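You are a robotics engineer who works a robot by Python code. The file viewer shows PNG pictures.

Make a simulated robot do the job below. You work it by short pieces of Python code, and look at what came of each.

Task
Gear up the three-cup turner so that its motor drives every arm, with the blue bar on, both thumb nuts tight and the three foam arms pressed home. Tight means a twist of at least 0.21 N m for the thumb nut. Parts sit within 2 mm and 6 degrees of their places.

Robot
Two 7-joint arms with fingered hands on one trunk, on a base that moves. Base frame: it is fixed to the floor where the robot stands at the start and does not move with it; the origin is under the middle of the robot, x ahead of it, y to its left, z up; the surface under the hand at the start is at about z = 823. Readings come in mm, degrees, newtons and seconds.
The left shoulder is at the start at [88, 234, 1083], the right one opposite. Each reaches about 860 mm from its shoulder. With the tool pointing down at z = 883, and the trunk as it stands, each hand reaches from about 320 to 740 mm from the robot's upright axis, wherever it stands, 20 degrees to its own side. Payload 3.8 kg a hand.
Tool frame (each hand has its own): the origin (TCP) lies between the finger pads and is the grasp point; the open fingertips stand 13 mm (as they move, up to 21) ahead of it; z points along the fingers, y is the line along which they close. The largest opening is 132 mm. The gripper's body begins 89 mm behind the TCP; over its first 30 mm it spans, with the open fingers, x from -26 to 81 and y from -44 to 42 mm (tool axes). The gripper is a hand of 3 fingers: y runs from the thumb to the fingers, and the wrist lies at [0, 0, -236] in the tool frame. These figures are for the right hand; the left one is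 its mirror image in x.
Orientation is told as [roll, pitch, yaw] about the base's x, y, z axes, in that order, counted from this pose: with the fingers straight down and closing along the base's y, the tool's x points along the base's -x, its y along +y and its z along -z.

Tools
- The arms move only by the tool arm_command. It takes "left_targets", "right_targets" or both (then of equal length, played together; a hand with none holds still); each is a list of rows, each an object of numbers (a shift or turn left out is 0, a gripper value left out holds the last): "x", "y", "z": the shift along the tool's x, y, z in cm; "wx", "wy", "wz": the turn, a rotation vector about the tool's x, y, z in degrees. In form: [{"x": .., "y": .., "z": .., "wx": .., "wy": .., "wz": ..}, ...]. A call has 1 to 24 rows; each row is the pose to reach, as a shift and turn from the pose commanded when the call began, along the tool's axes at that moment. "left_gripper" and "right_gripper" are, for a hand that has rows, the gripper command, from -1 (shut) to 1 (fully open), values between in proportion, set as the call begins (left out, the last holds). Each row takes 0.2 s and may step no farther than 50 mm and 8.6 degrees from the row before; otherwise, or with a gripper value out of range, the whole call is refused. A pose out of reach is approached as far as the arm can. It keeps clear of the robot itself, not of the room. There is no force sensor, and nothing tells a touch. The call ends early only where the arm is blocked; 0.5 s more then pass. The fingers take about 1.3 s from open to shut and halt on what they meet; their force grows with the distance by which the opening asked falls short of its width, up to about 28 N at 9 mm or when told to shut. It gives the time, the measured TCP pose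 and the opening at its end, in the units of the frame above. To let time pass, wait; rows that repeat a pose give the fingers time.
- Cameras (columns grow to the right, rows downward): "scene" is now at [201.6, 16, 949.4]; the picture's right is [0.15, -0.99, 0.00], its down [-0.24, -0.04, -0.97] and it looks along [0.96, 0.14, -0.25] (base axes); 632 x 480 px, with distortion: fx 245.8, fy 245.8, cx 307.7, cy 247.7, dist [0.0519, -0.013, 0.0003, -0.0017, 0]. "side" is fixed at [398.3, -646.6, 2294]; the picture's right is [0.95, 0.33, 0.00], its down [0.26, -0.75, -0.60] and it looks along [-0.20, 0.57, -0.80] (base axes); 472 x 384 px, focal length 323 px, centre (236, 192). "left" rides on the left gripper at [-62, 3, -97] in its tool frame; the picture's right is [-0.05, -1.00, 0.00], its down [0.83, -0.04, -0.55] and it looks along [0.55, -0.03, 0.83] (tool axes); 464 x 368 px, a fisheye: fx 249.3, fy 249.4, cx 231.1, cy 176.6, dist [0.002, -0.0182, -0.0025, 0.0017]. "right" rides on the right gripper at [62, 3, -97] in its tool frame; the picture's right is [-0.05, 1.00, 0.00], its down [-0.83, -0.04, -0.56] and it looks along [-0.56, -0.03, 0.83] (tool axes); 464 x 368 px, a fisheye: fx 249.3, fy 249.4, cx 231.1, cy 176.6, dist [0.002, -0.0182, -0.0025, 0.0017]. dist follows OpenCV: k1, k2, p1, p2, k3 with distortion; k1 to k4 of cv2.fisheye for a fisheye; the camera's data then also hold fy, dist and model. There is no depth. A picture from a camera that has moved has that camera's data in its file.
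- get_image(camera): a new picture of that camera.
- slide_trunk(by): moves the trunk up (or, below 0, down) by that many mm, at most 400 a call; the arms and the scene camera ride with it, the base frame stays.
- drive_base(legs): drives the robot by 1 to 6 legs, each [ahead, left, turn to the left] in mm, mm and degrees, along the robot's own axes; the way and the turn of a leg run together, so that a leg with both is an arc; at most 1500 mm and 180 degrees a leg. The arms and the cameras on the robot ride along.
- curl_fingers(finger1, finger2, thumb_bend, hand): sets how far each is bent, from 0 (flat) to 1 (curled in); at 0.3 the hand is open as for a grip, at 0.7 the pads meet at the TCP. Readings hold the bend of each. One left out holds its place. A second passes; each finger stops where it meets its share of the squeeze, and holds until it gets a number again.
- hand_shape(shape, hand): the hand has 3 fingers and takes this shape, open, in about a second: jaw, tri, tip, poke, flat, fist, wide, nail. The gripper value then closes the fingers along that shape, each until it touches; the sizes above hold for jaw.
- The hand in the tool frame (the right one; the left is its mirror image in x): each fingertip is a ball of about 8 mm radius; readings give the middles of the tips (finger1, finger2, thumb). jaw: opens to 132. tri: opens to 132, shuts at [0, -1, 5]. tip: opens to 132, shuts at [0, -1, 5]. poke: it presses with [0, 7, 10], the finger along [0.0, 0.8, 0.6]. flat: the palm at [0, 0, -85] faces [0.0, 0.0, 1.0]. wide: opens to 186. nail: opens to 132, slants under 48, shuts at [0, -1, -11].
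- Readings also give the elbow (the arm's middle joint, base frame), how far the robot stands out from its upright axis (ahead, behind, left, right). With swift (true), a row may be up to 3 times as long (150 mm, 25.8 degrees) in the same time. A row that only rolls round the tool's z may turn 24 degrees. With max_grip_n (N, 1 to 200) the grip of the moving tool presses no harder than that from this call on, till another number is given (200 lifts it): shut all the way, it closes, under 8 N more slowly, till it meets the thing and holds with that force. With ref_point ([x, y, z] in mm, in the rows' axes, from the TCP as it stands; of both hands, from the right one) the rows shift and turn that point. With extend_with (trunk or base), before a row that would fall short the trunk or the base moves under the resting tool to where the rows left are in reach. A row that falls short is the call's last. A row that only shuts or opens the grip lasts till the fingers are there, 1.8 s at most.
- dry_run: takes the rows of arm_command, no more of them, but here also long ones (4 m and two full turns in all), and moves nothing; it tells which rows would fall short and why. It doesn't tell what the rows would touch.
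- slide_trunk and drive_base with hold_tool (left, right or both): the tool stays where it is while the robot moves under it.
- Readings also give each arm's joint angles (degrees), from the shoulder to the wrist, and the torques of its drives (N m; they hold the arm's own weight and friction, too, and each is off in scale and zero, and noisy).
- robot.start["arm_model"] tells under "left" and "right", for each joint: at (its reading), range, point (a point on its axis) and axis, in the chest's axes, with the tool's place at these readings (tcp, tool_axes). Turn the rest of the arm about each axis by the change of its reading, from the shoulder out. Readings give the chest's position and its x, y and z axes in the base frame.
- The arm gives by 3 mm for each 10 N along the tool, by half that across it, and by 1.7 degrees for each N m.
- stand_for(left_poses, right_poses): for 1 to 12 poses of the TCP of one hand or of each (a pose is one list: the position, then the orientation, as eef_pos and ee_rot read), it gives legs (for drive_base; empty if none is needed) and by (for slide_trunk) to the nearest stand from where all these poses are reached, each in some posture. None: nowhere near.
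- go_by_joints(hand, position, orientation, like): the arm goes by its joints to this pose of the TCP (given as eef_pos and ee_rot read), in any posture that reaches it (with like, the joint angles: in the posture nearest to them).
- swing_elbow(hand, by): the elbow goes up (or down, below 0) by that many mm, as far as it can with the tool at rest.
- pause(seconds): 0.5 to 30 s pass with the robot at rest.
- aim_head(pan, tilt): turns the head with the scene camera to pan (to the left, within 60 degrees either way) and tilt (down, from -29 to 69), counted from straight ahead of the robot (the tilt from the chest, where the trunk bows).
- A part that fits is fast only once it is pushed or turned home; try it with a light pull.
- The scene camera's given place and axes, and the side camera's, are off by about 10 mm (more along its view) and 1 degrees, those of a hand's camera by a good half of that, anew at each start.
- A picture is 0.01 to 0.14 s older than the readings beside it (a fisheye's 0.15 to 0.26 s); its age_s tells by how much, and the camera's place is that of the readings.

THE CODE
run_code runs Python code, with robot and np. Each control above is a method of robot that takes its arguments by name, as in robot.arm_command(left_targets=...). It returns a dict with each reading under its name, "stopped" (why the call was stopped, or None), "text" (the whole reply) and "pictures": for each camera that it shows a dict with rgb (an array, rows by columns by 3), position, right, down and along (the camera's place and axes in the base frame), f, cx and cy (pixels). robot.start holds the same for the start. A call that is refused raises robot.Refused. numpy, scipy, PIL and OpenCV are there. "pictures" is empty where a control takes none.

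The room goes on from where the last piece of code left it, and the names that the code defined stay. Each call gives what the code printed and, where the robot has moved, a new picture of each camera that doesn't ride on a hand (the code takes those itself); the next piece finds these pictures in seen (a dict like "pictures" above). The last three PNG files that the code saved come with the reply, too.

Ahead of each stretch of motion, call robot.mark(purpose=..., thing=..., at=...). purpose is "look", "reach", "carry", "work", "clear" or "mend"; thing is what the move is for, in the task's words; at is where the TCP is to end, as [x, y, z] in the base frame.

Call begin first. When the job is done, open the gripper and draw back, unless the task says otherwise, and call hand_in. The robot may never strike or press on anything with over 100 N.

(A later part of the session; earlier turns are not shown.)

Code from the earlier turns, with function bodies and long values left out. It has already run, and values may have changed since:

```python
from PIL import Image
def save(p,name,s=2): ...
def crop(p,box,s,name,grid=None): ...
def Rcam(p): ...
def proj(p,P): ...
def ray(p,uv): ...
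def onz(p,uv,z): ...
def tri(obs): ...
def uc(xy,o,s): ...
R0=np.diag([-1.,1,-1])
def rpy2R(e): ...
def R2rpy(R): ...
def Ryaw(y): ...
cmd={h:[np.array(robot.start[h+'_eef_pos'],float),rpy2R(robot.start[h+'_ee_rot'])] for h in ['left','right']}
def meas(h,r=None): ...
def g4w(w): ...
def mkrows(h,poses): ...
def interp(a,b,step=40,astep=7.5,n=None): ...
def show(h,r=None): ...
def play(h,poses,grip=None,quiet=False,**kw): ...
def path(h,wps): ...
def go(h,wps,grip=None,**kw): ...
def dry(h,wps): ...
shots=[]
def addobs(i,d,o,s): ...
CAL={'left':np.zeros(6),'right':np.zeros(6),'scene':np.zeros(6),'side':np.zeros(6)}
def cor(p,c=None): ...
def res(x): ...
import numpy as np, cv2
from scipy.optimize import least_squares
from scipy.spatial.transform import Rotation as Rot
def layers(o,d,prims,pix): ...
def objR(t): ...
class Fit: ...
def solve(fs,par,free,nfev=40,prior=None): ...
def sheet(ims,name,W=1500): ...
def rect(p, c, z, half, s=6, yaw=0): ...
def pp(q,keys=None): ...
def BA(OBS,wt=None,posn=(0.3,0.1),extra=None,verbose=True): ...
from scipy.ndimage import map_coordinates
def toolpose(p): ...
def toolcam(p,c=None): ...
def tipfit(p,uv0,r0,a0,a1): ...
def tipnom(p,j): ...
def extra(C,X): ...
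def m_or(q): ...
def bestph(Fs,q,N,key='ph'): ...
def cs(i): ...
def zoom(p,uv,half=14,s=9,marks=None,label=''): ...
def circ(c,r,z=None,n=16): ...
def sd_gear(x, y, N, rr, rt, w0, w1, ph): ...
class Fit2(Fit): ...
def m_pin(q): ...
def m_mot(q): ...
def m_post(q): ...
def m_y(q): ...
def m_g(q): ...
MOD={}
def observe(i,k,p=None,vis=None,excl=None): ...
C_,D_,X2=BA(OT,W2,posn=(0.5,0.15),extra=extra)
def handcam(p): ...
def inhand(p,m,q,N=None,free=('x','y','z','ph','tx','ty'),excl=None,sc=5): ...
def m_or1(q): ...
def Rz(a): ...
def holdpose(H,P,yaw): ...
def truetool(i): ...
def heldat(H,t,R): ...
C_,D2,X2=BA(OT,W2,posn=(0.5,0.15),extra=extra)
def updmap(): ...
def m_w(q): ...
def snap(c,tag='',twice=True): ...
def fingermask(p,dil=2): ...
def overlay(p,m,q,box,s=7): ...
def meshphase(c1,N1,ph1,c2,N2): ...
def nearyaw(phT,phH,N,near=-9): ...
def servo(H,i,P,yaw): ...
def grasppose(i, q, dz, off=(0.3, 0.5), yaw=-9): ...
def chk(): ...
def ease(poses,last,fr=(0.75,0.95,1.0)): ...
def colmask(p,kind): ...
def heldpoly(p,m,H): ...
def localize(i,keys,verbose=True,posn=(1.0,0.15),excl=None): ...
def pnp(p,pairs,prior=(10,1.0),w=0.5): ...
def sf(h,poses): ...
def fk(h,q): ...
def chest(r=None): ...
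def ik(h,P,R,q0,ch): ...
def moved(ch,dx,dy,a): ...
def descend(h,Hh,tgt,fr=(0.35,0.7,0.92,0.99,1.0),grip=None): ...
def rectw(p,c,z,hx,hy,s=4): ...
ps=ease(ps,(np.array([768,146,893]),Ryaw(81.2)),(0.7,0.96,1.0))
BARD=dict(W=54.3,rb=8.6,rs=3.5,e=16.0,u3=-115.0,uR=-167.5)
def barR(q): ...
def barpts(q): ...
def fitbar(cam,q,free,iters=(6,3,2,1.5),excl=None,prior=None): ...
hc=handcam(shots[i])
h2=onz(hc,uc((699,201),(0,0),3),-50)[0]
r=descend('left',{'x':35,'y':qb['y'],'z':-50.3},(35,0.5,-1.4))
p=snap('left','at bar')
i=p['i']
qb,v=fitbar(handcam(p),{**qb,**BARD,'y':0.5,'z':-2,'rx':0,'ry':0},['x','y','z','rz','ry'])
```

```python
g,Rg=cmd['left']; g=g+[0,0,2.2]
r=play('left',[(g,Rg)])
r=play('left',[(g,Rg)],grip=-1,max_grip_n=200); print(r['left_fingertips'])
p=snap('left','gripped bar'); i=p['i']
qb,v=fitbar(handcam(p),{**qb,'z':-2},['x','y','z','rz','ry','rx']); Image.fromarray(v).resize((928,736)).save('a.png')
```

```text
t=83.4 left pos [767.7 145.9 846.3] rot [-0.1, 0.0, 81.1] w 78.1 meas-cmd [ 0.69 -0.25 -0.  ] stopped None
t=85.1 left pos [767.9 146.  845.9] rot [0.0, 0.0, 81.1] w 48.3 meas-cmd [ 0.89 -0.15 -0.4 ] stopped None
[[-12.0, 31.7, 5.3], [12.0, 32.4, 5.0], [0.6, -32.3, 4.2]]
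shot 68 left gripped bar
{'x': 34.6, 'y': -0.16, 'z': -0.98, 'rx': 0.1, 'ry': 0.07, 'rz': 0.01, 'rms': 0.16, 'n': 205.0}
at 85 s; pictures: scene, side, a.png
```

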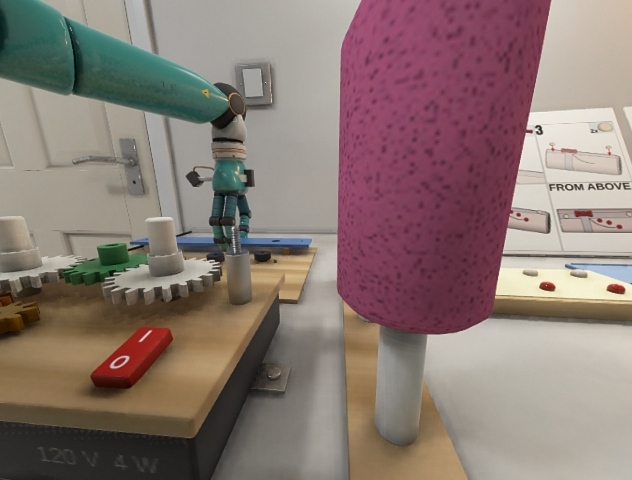

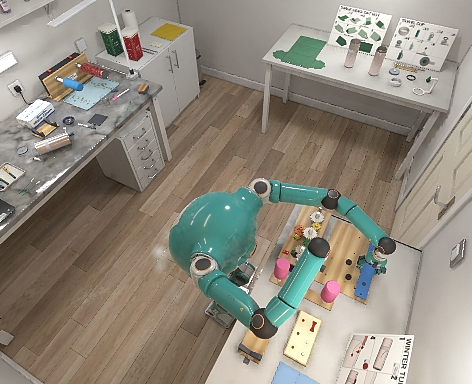

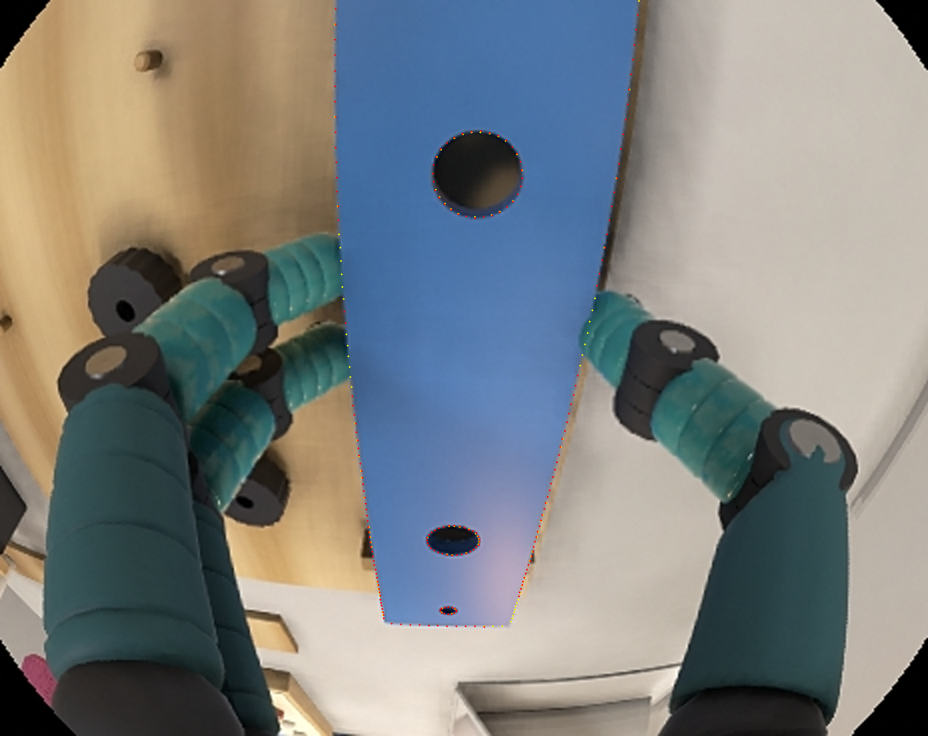

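```python
robot.mark(purpose='carry',thing='blue bar',at=[463,193,909])
ps=path('left',[(g+[0,0,8],Rg,8),(g+[0,0,26],Rg,18)]); ps=ease(ps,(g+[-6,3,55],Rg),(0.7,0.96,1.0))
r=play('left',ps); print(r['left_fingertips'],r['left_joint torques'])
p=snap('left','lifted bar'); i=p['i']
qb,v=fitbar(handcam(p),qb,['x','y','z','rz','ry','rx'],iters=(10,6,3,2,1.5)); Image.fromarray(v).resize((928,736)).save('a.png')
```

```text
t=86.6 left pos [760.9 149.4 902.3] rot [-0.1, 0.1, 81.1] w 48.3 meas-cmd [-0.11  0.25  1.  ] stopped None
[[-12.0, 31.7, 5.3], [12.0, 32.4, 5.0], [0.0, -32.3, 4.1]] [18.01, 5.68, 4.56, -0.92, -0.12, -0.11, -0.01]
shot 69 left lifted bar
{'x': 34.59, 'y': 0.63, 'z': -2.09, 'rx': -0.5, 'ry': 2.1, 'rz': -0.05, 'rms': 0.14, 'n': 182.0}
at 87 s; pictures: scene, side, a.png
```

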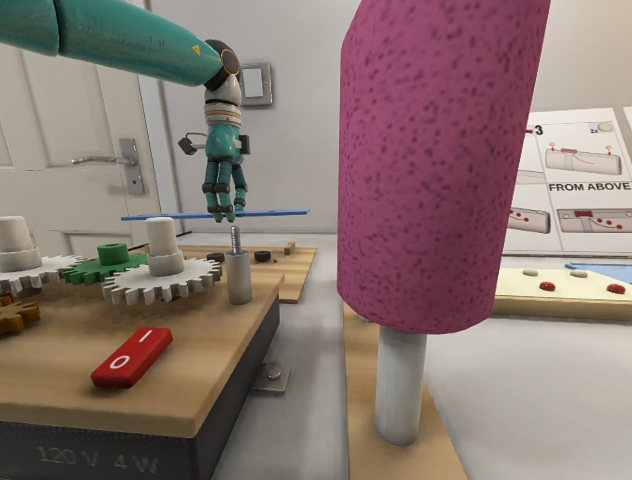

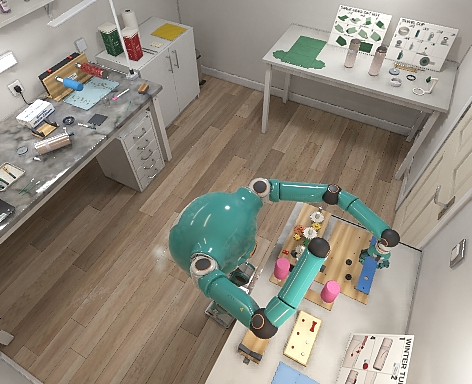

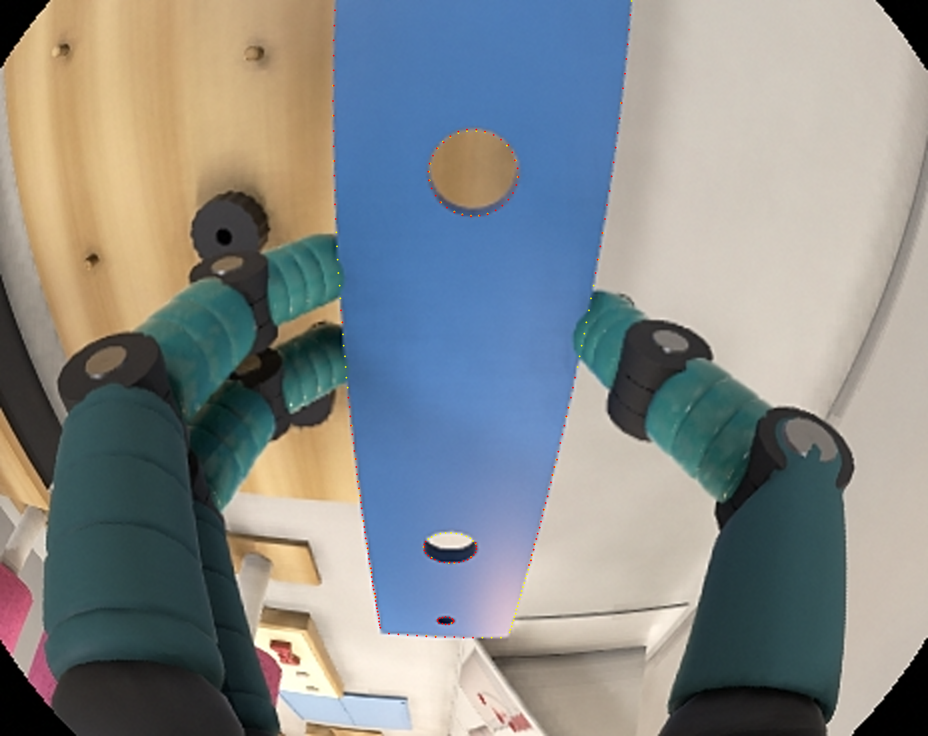

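```python
ROW=81.17; Cc=np.array([468.5,227.6])
def barpose(q,P,yaw=ROW,tilt=(0,0)):
    Ru=Rz(yaw)@Rot.from_euler('xy',tilt,degrees=True).as_matrix()@barR(q).T
    return np.array(P,float)-Ru@np.array([q['x'],q['y'],q['z']]),Ru@R0
off=np.array([-1.5,-1.0,0])
a=barpose(qb,[690,205,945]); b=barpose(qb,[560,218,958]); c=barpose(qb,[530,220,957])
ps=path('left',[(a[0]+off,a[1],32),(b[0]+off,b[1],36)]); ps=ease(ps,(c[0]+off,c[1]),(0.7,0.96,1.0))
r=play('left',ps); print(r['left_fingertips'],r['left_joint torques'])
p=snap('left','bar on the way'); i=p['i']
qb,v=fitbar(handcam(p),qb,['x','y','z','rz','ry','rx'],iters=(10,6,3,2,1.5)); Image.fromarray(v).save('a.png')
```

```text
t=88.8 left pos [524.4 184.3 957.9] rot [0.2, -2.1, 81.1] w 48.3 meas-cmd [ 0.56 -0.36  0.09] stopped None
[[-12.0, 31.7, 5.3], [12.0, 32.4, 5.0], [0.0, -32.3, 4.1]] [11.19, 4.03, 5.46, -2.44, 0.05, 0.04, -0.03]
shot 70 left bar on the way
{'x': 34.49, 'y': 0.51, 'z': -2.79, 'rx': -0.17, 'ry': 3.32, 'rz': -0.1, 'rms': 0.13, 'n': 174.0}
at 89 s; pictures: scene, side, a.png
```

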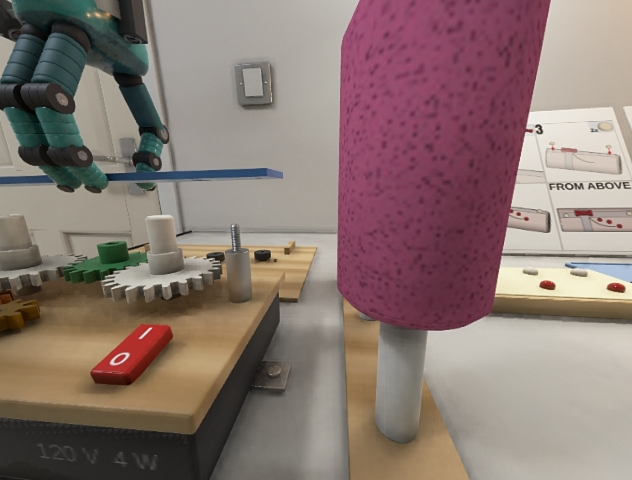

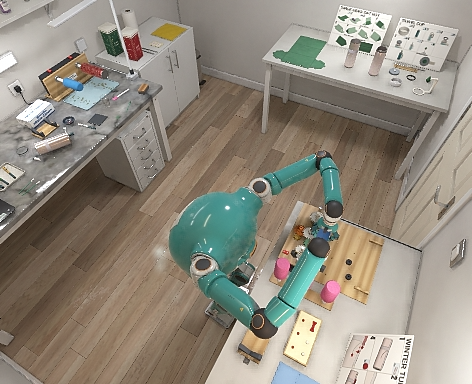

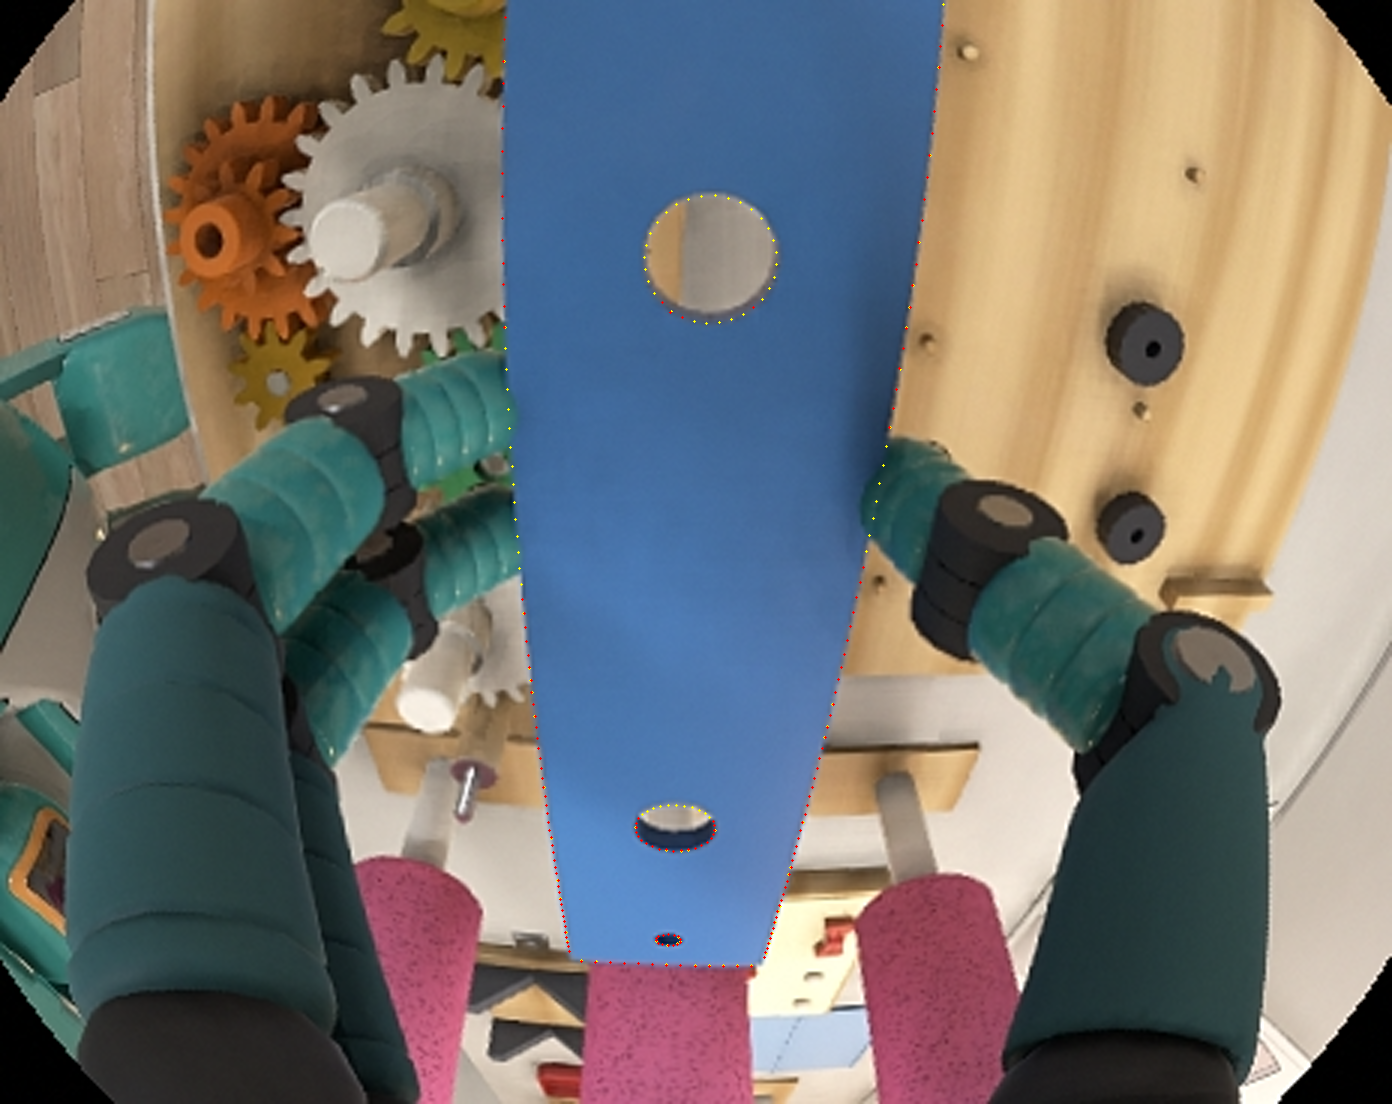

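```python
_barpts=barpts
def barpts(q):
    P,N,K=_barpts(q); return P,N,np.ones_like(K)
qb,v=fitbar(handcam(shots[i]),qb,['x','y','z','rz','ry','rx'],iters=(2,1.5))
def barpoly(p,q):
    P=[[u,s_*(q['W']/2+1),0] for s_,us in ((1,np.arange(-186,176,6.)),(-1,np.arange(-186,176,6.)[::-1])) for u in us]
    return proj(handcam(p),np.array(P)@barR(q).T+[q['x'],q['y'],q['z']])
def barat(q,t,R):
    Ru=R@R0; Rb=Ru@barR(q); o=t+Ru@np.array([q['x'],q['y'],q['z']])
    e=Rot.from_matrix(Rb).as_euler('xyz',degrees=True)
    return o,e,{k:(o+Rb@[u,0,0]).round(2) for k,u in [('PL',157.6),('A',105.1),('E',-115),('PR',-167.5)]}
MOD['gC'][1].update(x=468.5,y=227.6,z=880.5); MOD['gE'][1].update(x=451.0,y=113.9,z=880.5); MOD['gD'][1].update(x=478.3,y=168.1,z=880.5)
ex=[barpoly(shots[i],qb)]
vis=localize(i,['gC','gF','M','PR','gE'],excl=ex,posn=(1.5,0.2)); print(barat(qb,*truetool(i)))
pc=cs(i)
for nm,uv,z in [('C top',(347,241),926.3),('E top',(428,711),926.3),('PR top',(464,818),920.3)]: print(nm,onz(pc,uc(uv,(0,0),3),z)[0])
print(toolpose(shots[i])[0],R2rpy(toolpose(shots[i])[1]),truetool(i)[0],R2rpy(truetool(i)[1]),R2rpy(cmd['left'][1]))
sheet(vis+[overlay(pc,m_w,MOD['gE'][1],(120,190,190,285),7),overlay(pc,m_post,MOD['PR'][1],(120,190,190,285),7),overlay(pc,m_w,MOD['gC'][1],(90,40,170,120),7)],'a.png',1700)
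```

```text
{'x': 34.8, 'y': 0.46, 'z': -2.74, 'rx': 0.23, 'ry': 3.33, 'rz': -0.11, 'rms': 0.19, 'n': 207.0}
D [ 2.78 -0.61  0.28  0.07  0.09  0.18] res {'gC': [-0.0, 0.1], 'gF': [-0.3, -0.2], 'M': [0.3, -0.0], 'PR': [-0.7, -0.1], 'gE': [0.8, 0.2]}
(array([531.89, 220.05, 955.14]), array([ 0.34,  1.2 , 80.88]), {'PL': array([556.87, 375.62, 951.84]), 'A': array([548.55, 323.79, 952.94]), 'E': array([513.67, 106.54, 957.54]), 'PR': array([505.35,  54.72, 958.64])})
C top [468.9  227.88 926.3 ]
E top [451.59 115.3  926.3 ]
PR top [442.4   61.99 920.3 ]
[523.88 185.36 957.21] [ 0.28 -2.06 81.08] [526.88 185.53 956.58] [ 0.11 -2.14 80.98] [ 0.5 -2.1 81.2]
at 89 s; pictures: a.png
```

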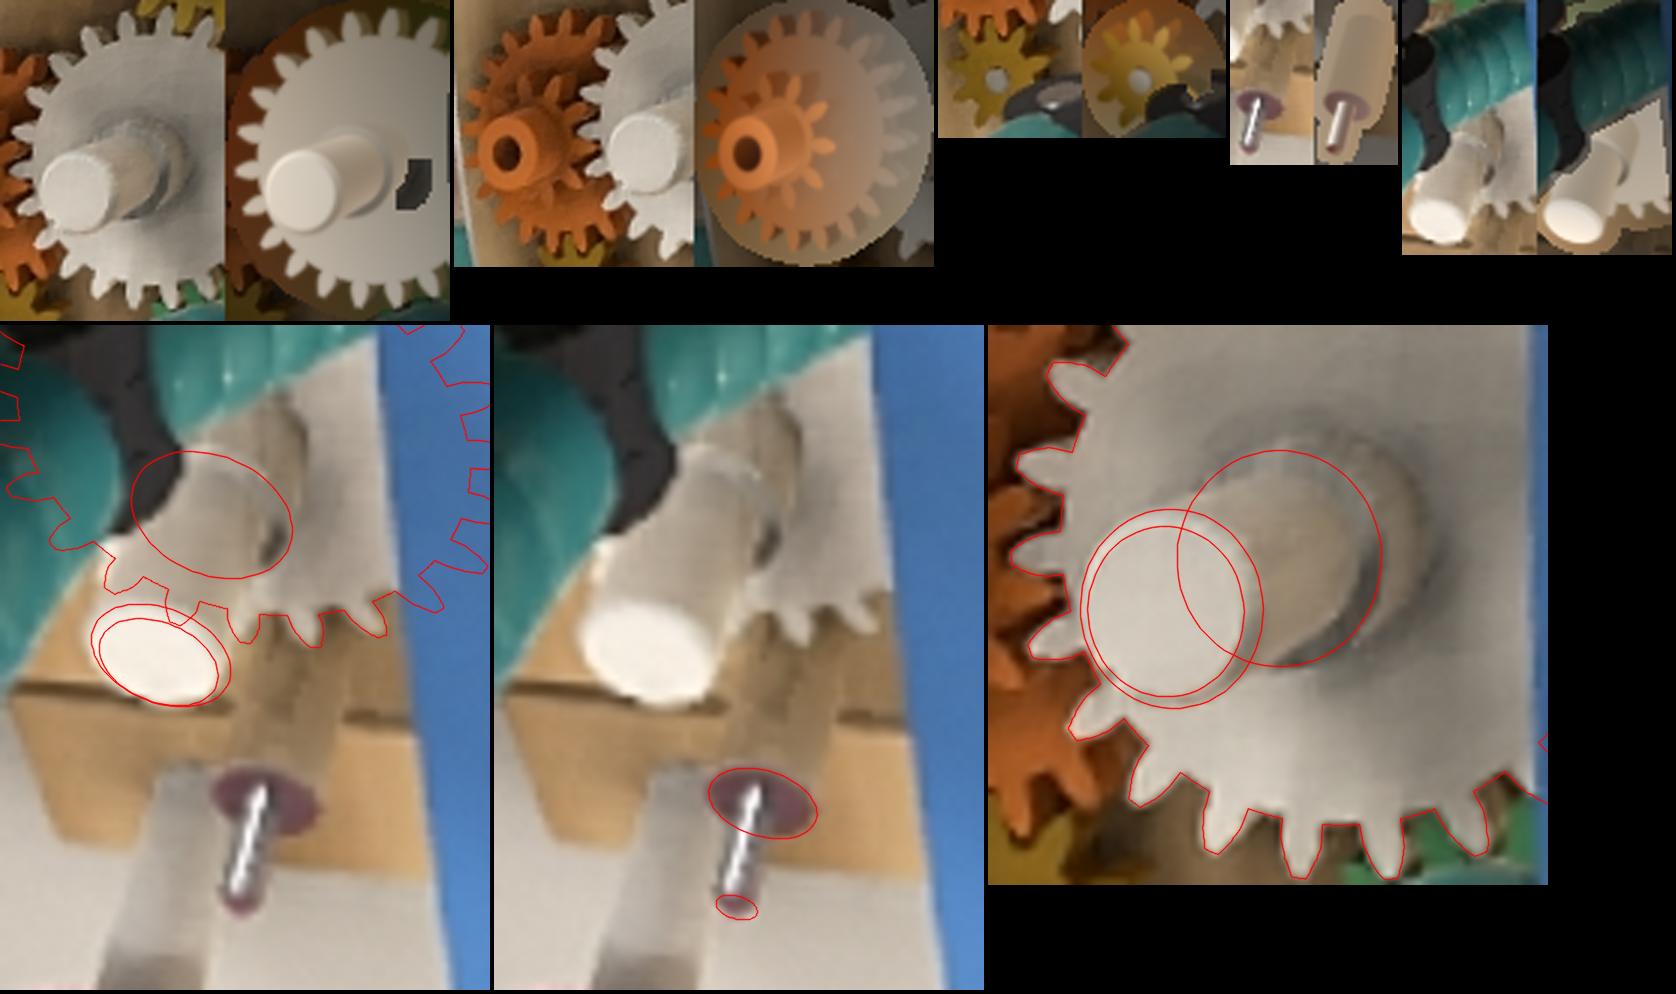

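```python
off=np.array([-1.8,-0.9,0])
a=barpose(qb,[472,227,953],ROW+0.2,(0,-0.3)); b=barpose(qb,[*Cc,947],ROW+0.2,(0,-0.4)); c=barpose(qb,[*Cc,940],ROW+0.2,(0,-0.5))
ps=path('left',[(a[0]+off,a[1],30),(b[0]+off,b[1],30)]); ps=ease(ps,(c[0]+off,c[1]),(0.8,1.0))
r=play('left',ps)
p=snap('left','bar over stubs'); i=p['i']
qb,v=fitbar(handcam(p),qb,['x','y','z','rz','ry','rx'],iters=(8,4,2,1.5)); save(p,'a.png',3)
crop(snap('scene'),(0,170,300,310),5,'b.png')
```

```text
t=90.3 left pos [462.4 192.2 941.2] rot [-0.4, -4.0, 81.7] w 48.3 meas-cmd [0.42 0.09 0.79] stopped None
shot 71 left bar over stubs
{'x': 34.79, 'y': 0.52, 'z': -2.84, 'rx': -0.08, 'ry': 3.64, 'rz': -0.11, 'rms': 0.14, 'n': 202.0}
shot 72 scene
at 90 s; pictures: scene, side, a.png, b.png
```

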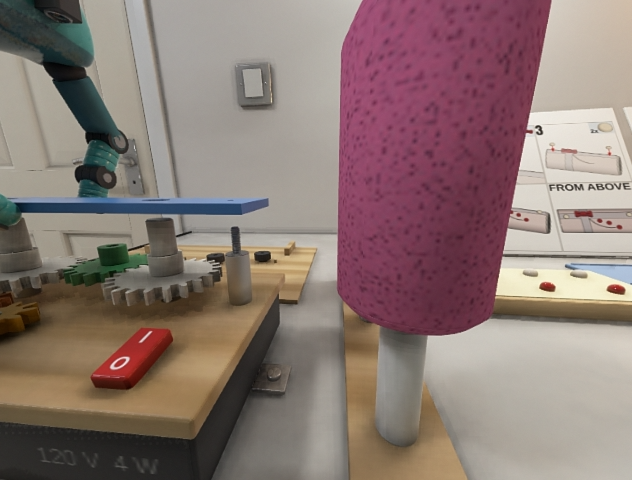

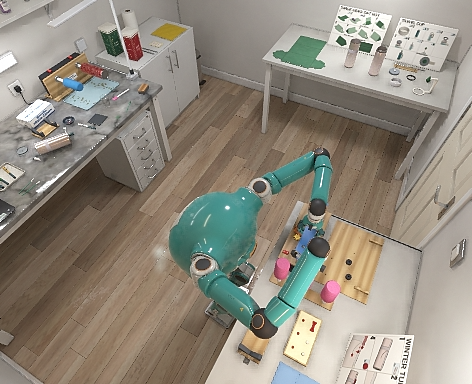

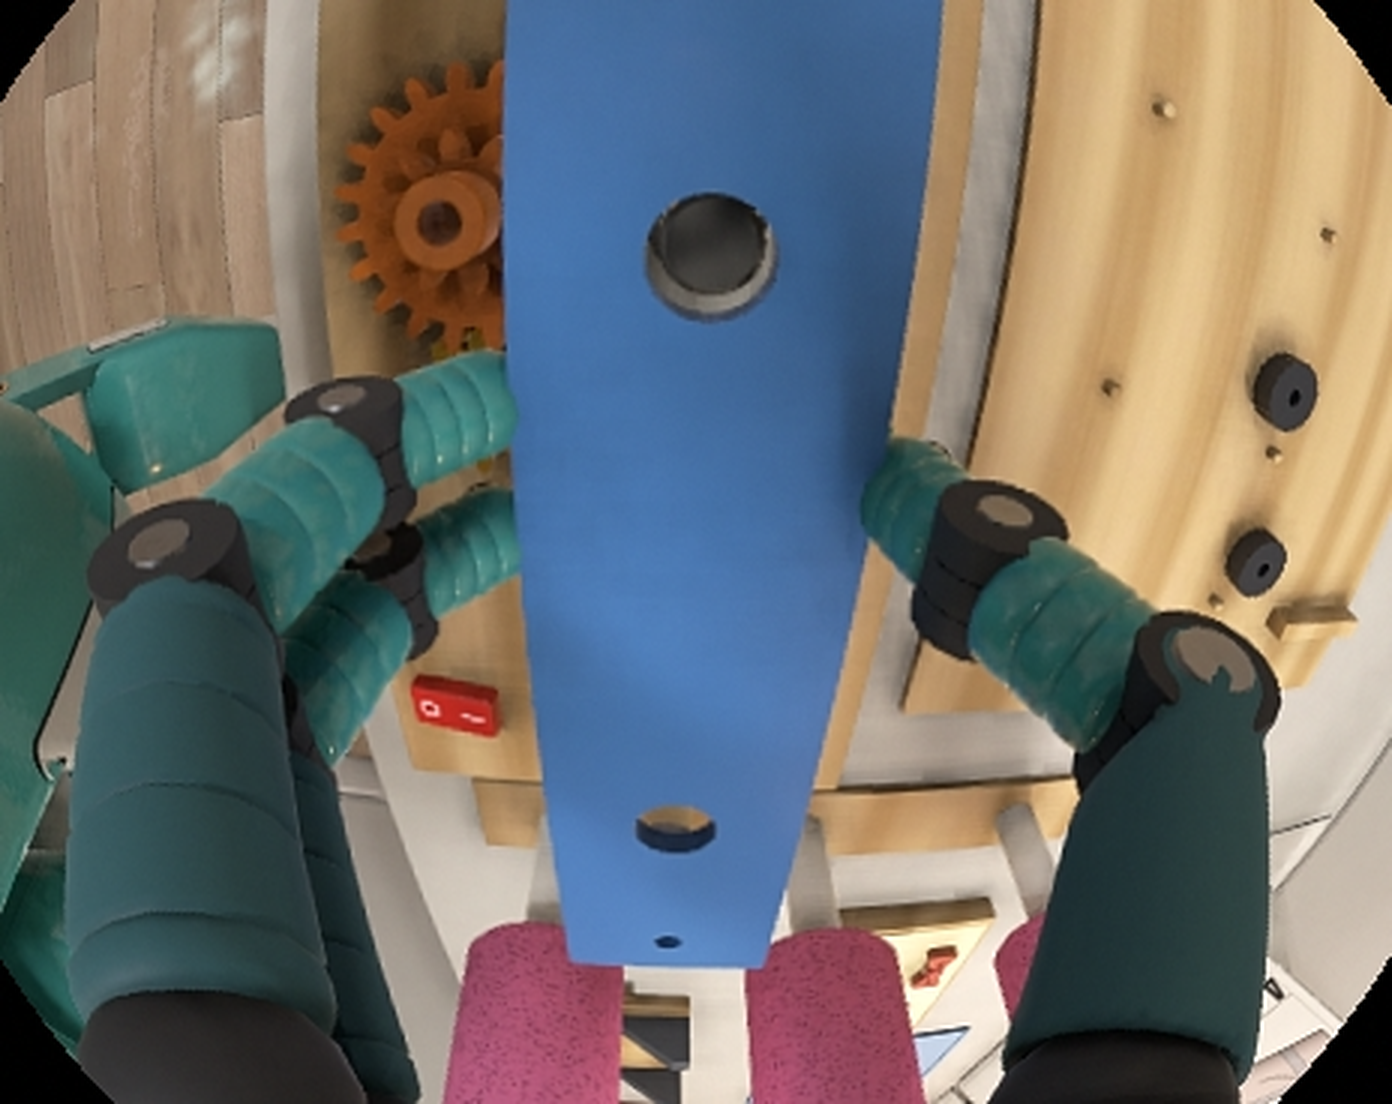

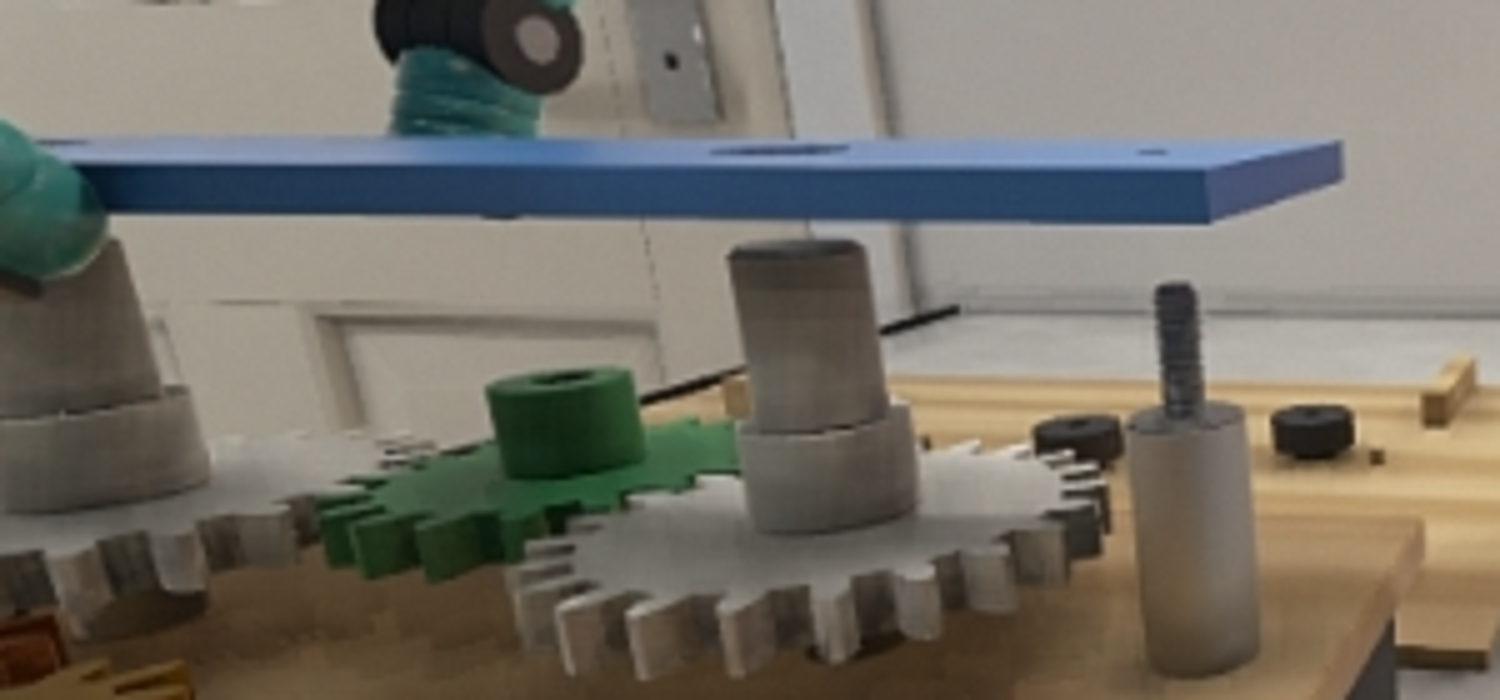

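```python
ru=np.array([np.cos(np.radians(ROW)),np.sin(np.radians(ROW)),0]); rv=np.array([ru[1],-ru[0],0])  # rv points away from the robot
def rowP(u,v,z): return np.array([*Cc,0])+np.outer(u,ru)+np.outer(v+0*np.array(u),rv)+[0,0,z]
def edgeobs(pc,v0,z,us,sign,rng=4,excl=None):
    im=pc['rgb'].astype(float); ch=cv2.GaussianBlur((im[...,0]-im[...,2])/(im.sum(2)+30)*500,(0,0),0.6); fm=fingermask(pc,4); out=[]
    if excl is not None:
        e=np.zeros(fm.shape,np.uint8)
        for poly in excl: cv2.fillPoly(e,[np.round(poly).astype(np.int32)],1)
        fm|=cv2.dilate(e,np.ones((7,7),np.uint8))>0
    ts=np.arange(-rng,rng+.01,0.1)
    for u in us:
        uv=proj(pc,rowP(u+0*ts,v0+ts,z)); c=uv[len(ts)//2]
        if not(4<c[0]<459 and 4<c[1]<363) or fm[int(c[1]),int(c[0])] or np.hypot(c[0]-231,c[1]-177)>260: continue
        val=map_coordinates(ch,[uv[:,1],uv[:,0]],order=1); hi,lo=(val[:10].mean(),val[-10:].mean()) if sign>0 else (val[-10:].mean(),val[:10].mean())
        if hi-lo<40: continue
        j=np.nonzero(((val[:-1]-(hi+lo)/2)*(val[1:]-(hi+lo)/2))<=0)[0]
        if len(j)==1: out.append((u,v0+ts[j[0]]+0.05,*uv[j[0]]))
    return np.array(out)
print([((X2[k][:2]-Cc)@ru[:2],(X2[k][:2]-Cc)@rv[:2]) for k in('c1','c2','cBL')])
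for j in (13,23,25,29,41,49,56,64,53,54):
    e=edgeobs(cs(j),59.5,868.3,np.arange(-180,170,3.),1)
    if len(e)>20: k=np.polyfit(e[:,0],e[:,1],1); print(j,len(e),'slope deg',round(np.degrees(k[0]),3),'v',round(k[1],2),'sd',round(np.std(e[:,1]-np.polyval(k,e[:,0])),2),e[[0,-1],0])
i=71; ex=[barpoly(shots[i],qb)]
vis=localize(i,['gF'],excl=ex,posn=(1.5,0.2)); print(barat(qb,*truetool(i)))
e=edgeobs(cs(i),59.5,868.3,np.arange(-180,170,2.),1,excl=ex); k=np.polyfit(e[:,0],e[:,1],1); print(len(e),np.degrees(k[0]),k[1],e[[0,-1],0])
im=zoom(shots[i],(237,84),28,14); pc=cs(i)
for r_,col in((6.8,(255,0,0)),(8,(0,255,0))):
    for m in proj(pc,circ([*Cc,926.3 if r_<7 else 925.3],r_,n=40)): cv2.circle(im,(int((m[0]-209+.5)*14),int((m[1]-56+.5)*14)),1,col,-1)
sheet([im]+vis,'a.png')
```

```text
[(np.float64(-186.93534075720103), np.float64(-89.85950512935858)), (np.float64(-186.3374104179781), np.float64(60.056985507259704)), (np.float64(178.65251723778923), np.float64(59.28546583310847))]
13 103 slope deg 0.074 v 61.05 sd 0.17 [-180.  159.]
23 101 slope deg 0.067 v 60.96 sd 0.18 [-156.  153.]
25 101 slope deg 0.069 v 60.92 sd 0.15 [-156.  150.]
29 114 slope deg 0.054 v 60.82 sd 0.18 [-180.  165.]
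41 114 slope deg 0.164 v 60.94 sd 0.14 [-171.  168.]
49 103 slope deg -0.039 v 60.42 sd 0.12 [-138.  168.]
56 107 slope deg -0.171 v 61.0 sd 0.15 [-180.  138.]
64 93 slope deg 0.015 v 60.37 sd 0.13 [-180.   96.]
53 105 slope deg -0.018 v 60.6 sd 0.15 [-180.  132.]
54 102 slope deg 0.023 v 60.79 sd 0.09 [-180.  123.]
D [ 0.31 -0.9  -0.29  0.04  0.01  0.02] res {'gF': [0.0, -0.0]}
(array([467.76, 228.12, 938.72]), array([-0.41, -0.31, 81.54]), {'PL': array([490.94, 384.  , 939.57]), 'A': array([483.22, 332.07, 939.29]), 'E': array([450.84, 114.37, 938.09]), 'PR': array([443.11,  62.45, 937.81])})
95 -0.09030200541437698 58.795957706808224 [-180.   54.]
at 90 s; pictures: a.png
```

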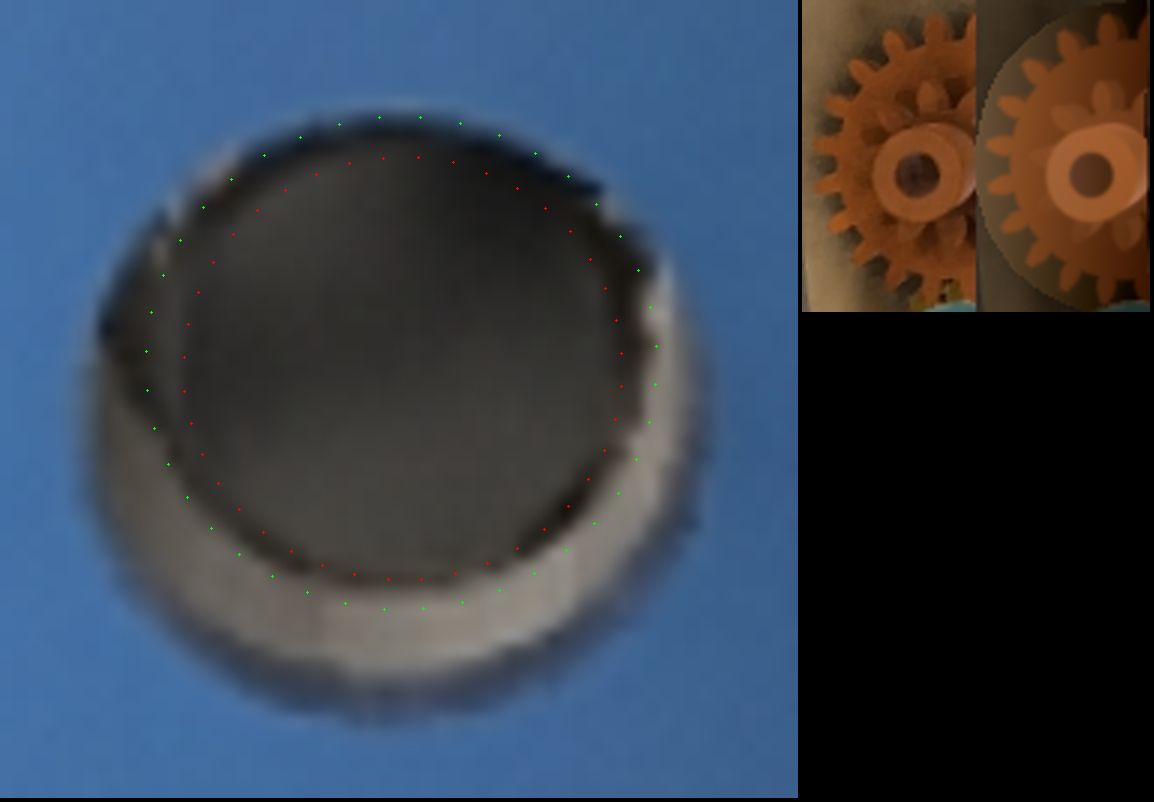

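```python
def fronted(pc,**k): return edgeobs(pc,-90,868.3,np.arange(-180,170,2.),-1,**k)
for j in (5,13,46,49,41,64,71):
    e=fronted(cs(j),excl=ex if j==71 else None)
    if len(e)>15: k=np.polyfit(e[:,0],e[:,1],1); print(j,len(e),'slope deg',round(np.degrees(k[0]),3),'v',round(k[1],2),'sd',round(np.std(e[:,1]-np.polyval(k,e[:,0])),2),e[[0,-1],0])
def locbar(i,ex,stub=None,keys=('gF',),VB=60.75,VF=-89.6):
    p=shots[i]; D=D_.get(i,np.zeros(6))
    for it in range(2):
        pc=cor(p,CAL['left']+D); eb=edgeobs(pc,60.5,868.3,np.arange(-180,170,2.),1,excl=ex); ef=fronted(pc,excl=ex)
        ob=[(observe(i,k,pc,None,ex)[0],np.array([MOD[k][1]['x'],MOD[k][1]['y'],MOD[k][1]['z']+MOD[k][2]])) for k in keys]
        if stub is not None: ob.append((np.array(stub),np.array([468.8,227.7,925.5])))
        def f(D):
            pc=cor(p,CAL['left']+D); out=[D/np.repeat((2,0.2),3)]
            for e,V in ((eb,VB),(ef,VF)):
                if len(e)>5: X=onz(pc,e[:,2:],868.3)-[*Cc,0]; out.append((X@rv-V-0.0006*(X@ru))/1.2)
            out+=[(proj(pc,X)[0]-uv)/0.6 for uv,X in ob]; return np.concatenate(out)
        s=least_squares(f,D,loss='soft_l1'); D=s.x
    D_[i]=D; print('D',D,len(eb),len(ef),np.round(s.fun[-2*len(ob):]*0.6,2))
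c_=proj(cs(71),[*Cc,925.3])[0]+[-0.7,-1.3]
locbar(71,ex,c_); print(barat(qb,*truetool(71)))
print('row',{k:(np.array([*Cc,0])+u*ru).round(2) for k,u in [('PL',157.6),('A',105.1),('E',-115),('PR',-167.5)]})
```

```text
5 76 slope deg 0.078 v -89.53 sd 0.23 [-102.   86.]
46 26 slope deg 0.211 v -89.04 sd 0.73 [-180. -130.]
64 16 slope deg 5.641 v -73.91 sd 0.43 [-170. -140.]
71 59 slope deg -0.03 v -89.99 sd 0.19 [-180.   48.]
D [ 0.45  0.13 -1.76  0.05  0.26  0.24] 94 60 [-0.75 -0.31 -0.46  0.16]
(array([468.4 , 227.91, 940.53]), array([-0.74, -0.34, 81.48]), {'PL': array([491.76, 383.76, 941.46]), 'A': array([483.98, 331.84, 941.15]), 'E': array([451.35, 114.18, 939.85]), 'PR': array([443.57,  62.26, 939.54])})
row {'PL': array([492.69, 383.33,   0.  ]), 'A': array([484.63, 331.45,   0.  ]), 'E': array([450.85, 113.96,   0.  ]), 'PR': array([442.79,  62.09,   0.  ])}
at 90 s; pictures: none, as the robot has not moved
```

```python
def servobar(q,i,P,yaw=ROW,tilt=(0,0)):
    p=shots[i]; t,R=truetool(i); td,Rd=barpose(q,P,yaw,tilt); c,Rc=p['cmd']
    return c+(td-t),Rd@R.T@Rc
poses=[servobar(qb,71,[468.5,227.6,z],81.19,(0,-0.1)) for z in (938,935,933,931,929,928.5)]
r=play('left',poses); print(r['left_joint torques'])
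p=snap('left','bar on stubs'); i=p['i']
qb,v=fitbar(handcam(p),qb,['x','y','z','rz','ry','rx'],iters=(8,4,2,1.5)); save(p,'a.png',2)
ex=[barpoly(p,qb)]; localize(i,['gF'],excl=ex,posn=(1.5,0.2)); locbar(i,ex); print(barat(qb,*truetool(i)))
crop(snap('scene'),(0,170,300,310),5,'b.png')
```

```text
t=91.8 left pos [463.3 191.2 929.5] rot [0.4, -3.7, 81.1] w 48.3 meas-cmd [ 1.39 -0.63  0.98] stopped None
[9.85, 3.42, 4.67, -1.99, -0.07, 0.05, 0.06]
shot 73 left bar on stubs
{'x': 34.83, 'y': 0.51, 'z': -2.8, 'rx': 0.08, 'ry': 3.57, 'rz': -0.11, 'rms': 0.23, 'n': 205.0}
D [-0.37 -0.84 -0.49  0.04 -0.02  0.  ] res {'gF': [-0.0, -0.0]}
D [ 0.36 -0.21 -1.42  0.07  0.05  0.09] 89 60 [-1.03 -0.03]
(array([469.31, 228.23, 928.63]), array([ 0.47, -0.17, 80.96]), {'PL': array([494.08, 383.87, 929.11]), 'A': array([485.83, 332.02, 928.95]), 'E': array([451.23, 114.65, 928.28]), 'PR': array([442.98,  62.81, 928.12])})
shot 74 scene
at 92 s; pictures: scene, side, a.png, b.png
```

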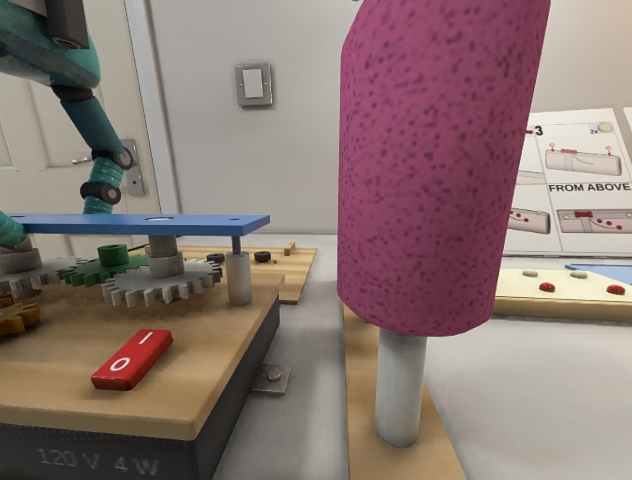

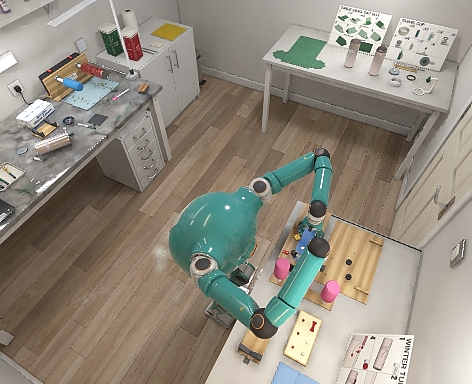

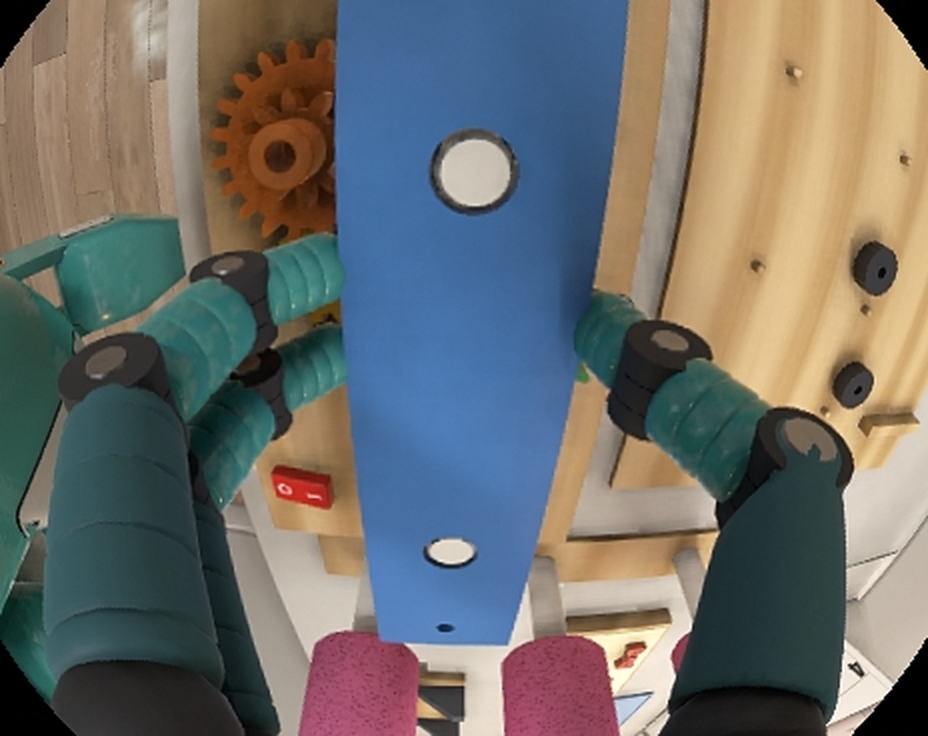

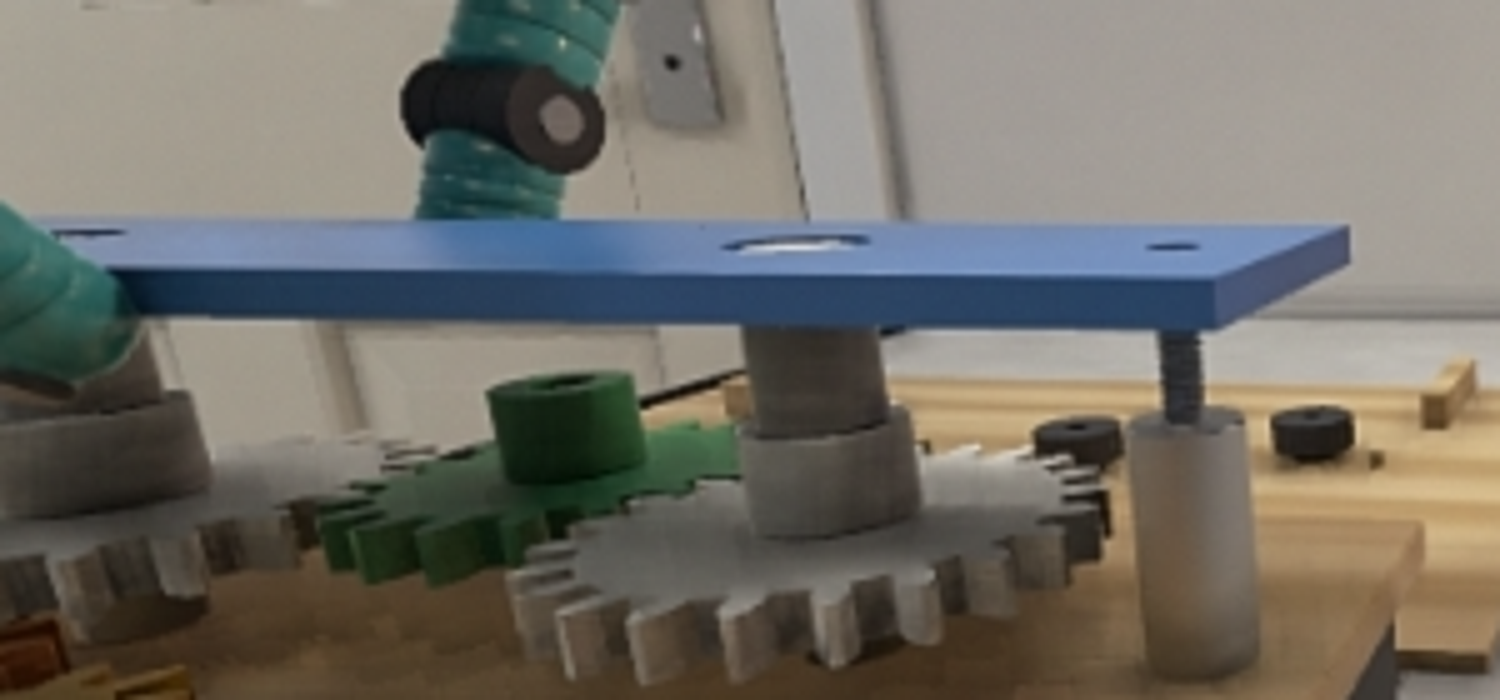

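```python
c1,Rc=cmd['left']; c1=c1+[-0.5,-0.3,0]; Rc=Rz(0.15)@Rc
r=play('left',[(c1+[0,0,-d],Rc) for d in (1.5,3.5,6,9,11.5,12)]); print(r['left_joint torques'])
p=snap('left','bar on studs'); i=p['i']
qb,v=fitbar(handcam(p),qb,['x','y','z','rz','ry','rx'],iters=(8,4,2,1.5),excl=None); save(p,'a.png',2)
localize(i,['gF'],excl=ex,posn=(1.5,0.2)); locbar(i,ex); print(barat(qb,*truetool(i)))
crop(snap('scene'),(0,170,300,310),5,'b.png')
```

```text
t=93.4 left pos [462.6 191.3 915.7] rot [0.5, -3.7, 81.1] w 48.3 meas-cmd [ 1.19 -0.23 -0.82] stopped None
[9.92, 4.05, 4.73, -1.67, -0.04, 0.03, 0.03]
shot 75 left bar on studs
{'x': 34.87, 'y': 0.52, 'z': -2.97, 'rx': -0.0, 'ry': 3.87, 'rz': -0.08, 'rms': 0.28, 'n': 178.0}
D [ 0.08 -0.42 -0.15  0.02  0.    0.01] res {'gF': [0.0, -0.0]}
D [ 0.81  0.49 -1.08  0.13  0.04  0.21] 86 59 [-0.98  0.01]
(array([468.8 , 227.37, 916.83]), array([ 0.37,  0.12, 81.  ]), {'PL': array([493.45, 383.04, 916.48]), 'A': array([485.24, 331.18, 916.6 ]), 'E': array([450.81, 113.79, 917.08]), 'PR': array([442.6 ,  61.93, 917.19])})
shot 76 scene
at 93 s; pictures: scene, side, a.png, b.png
```

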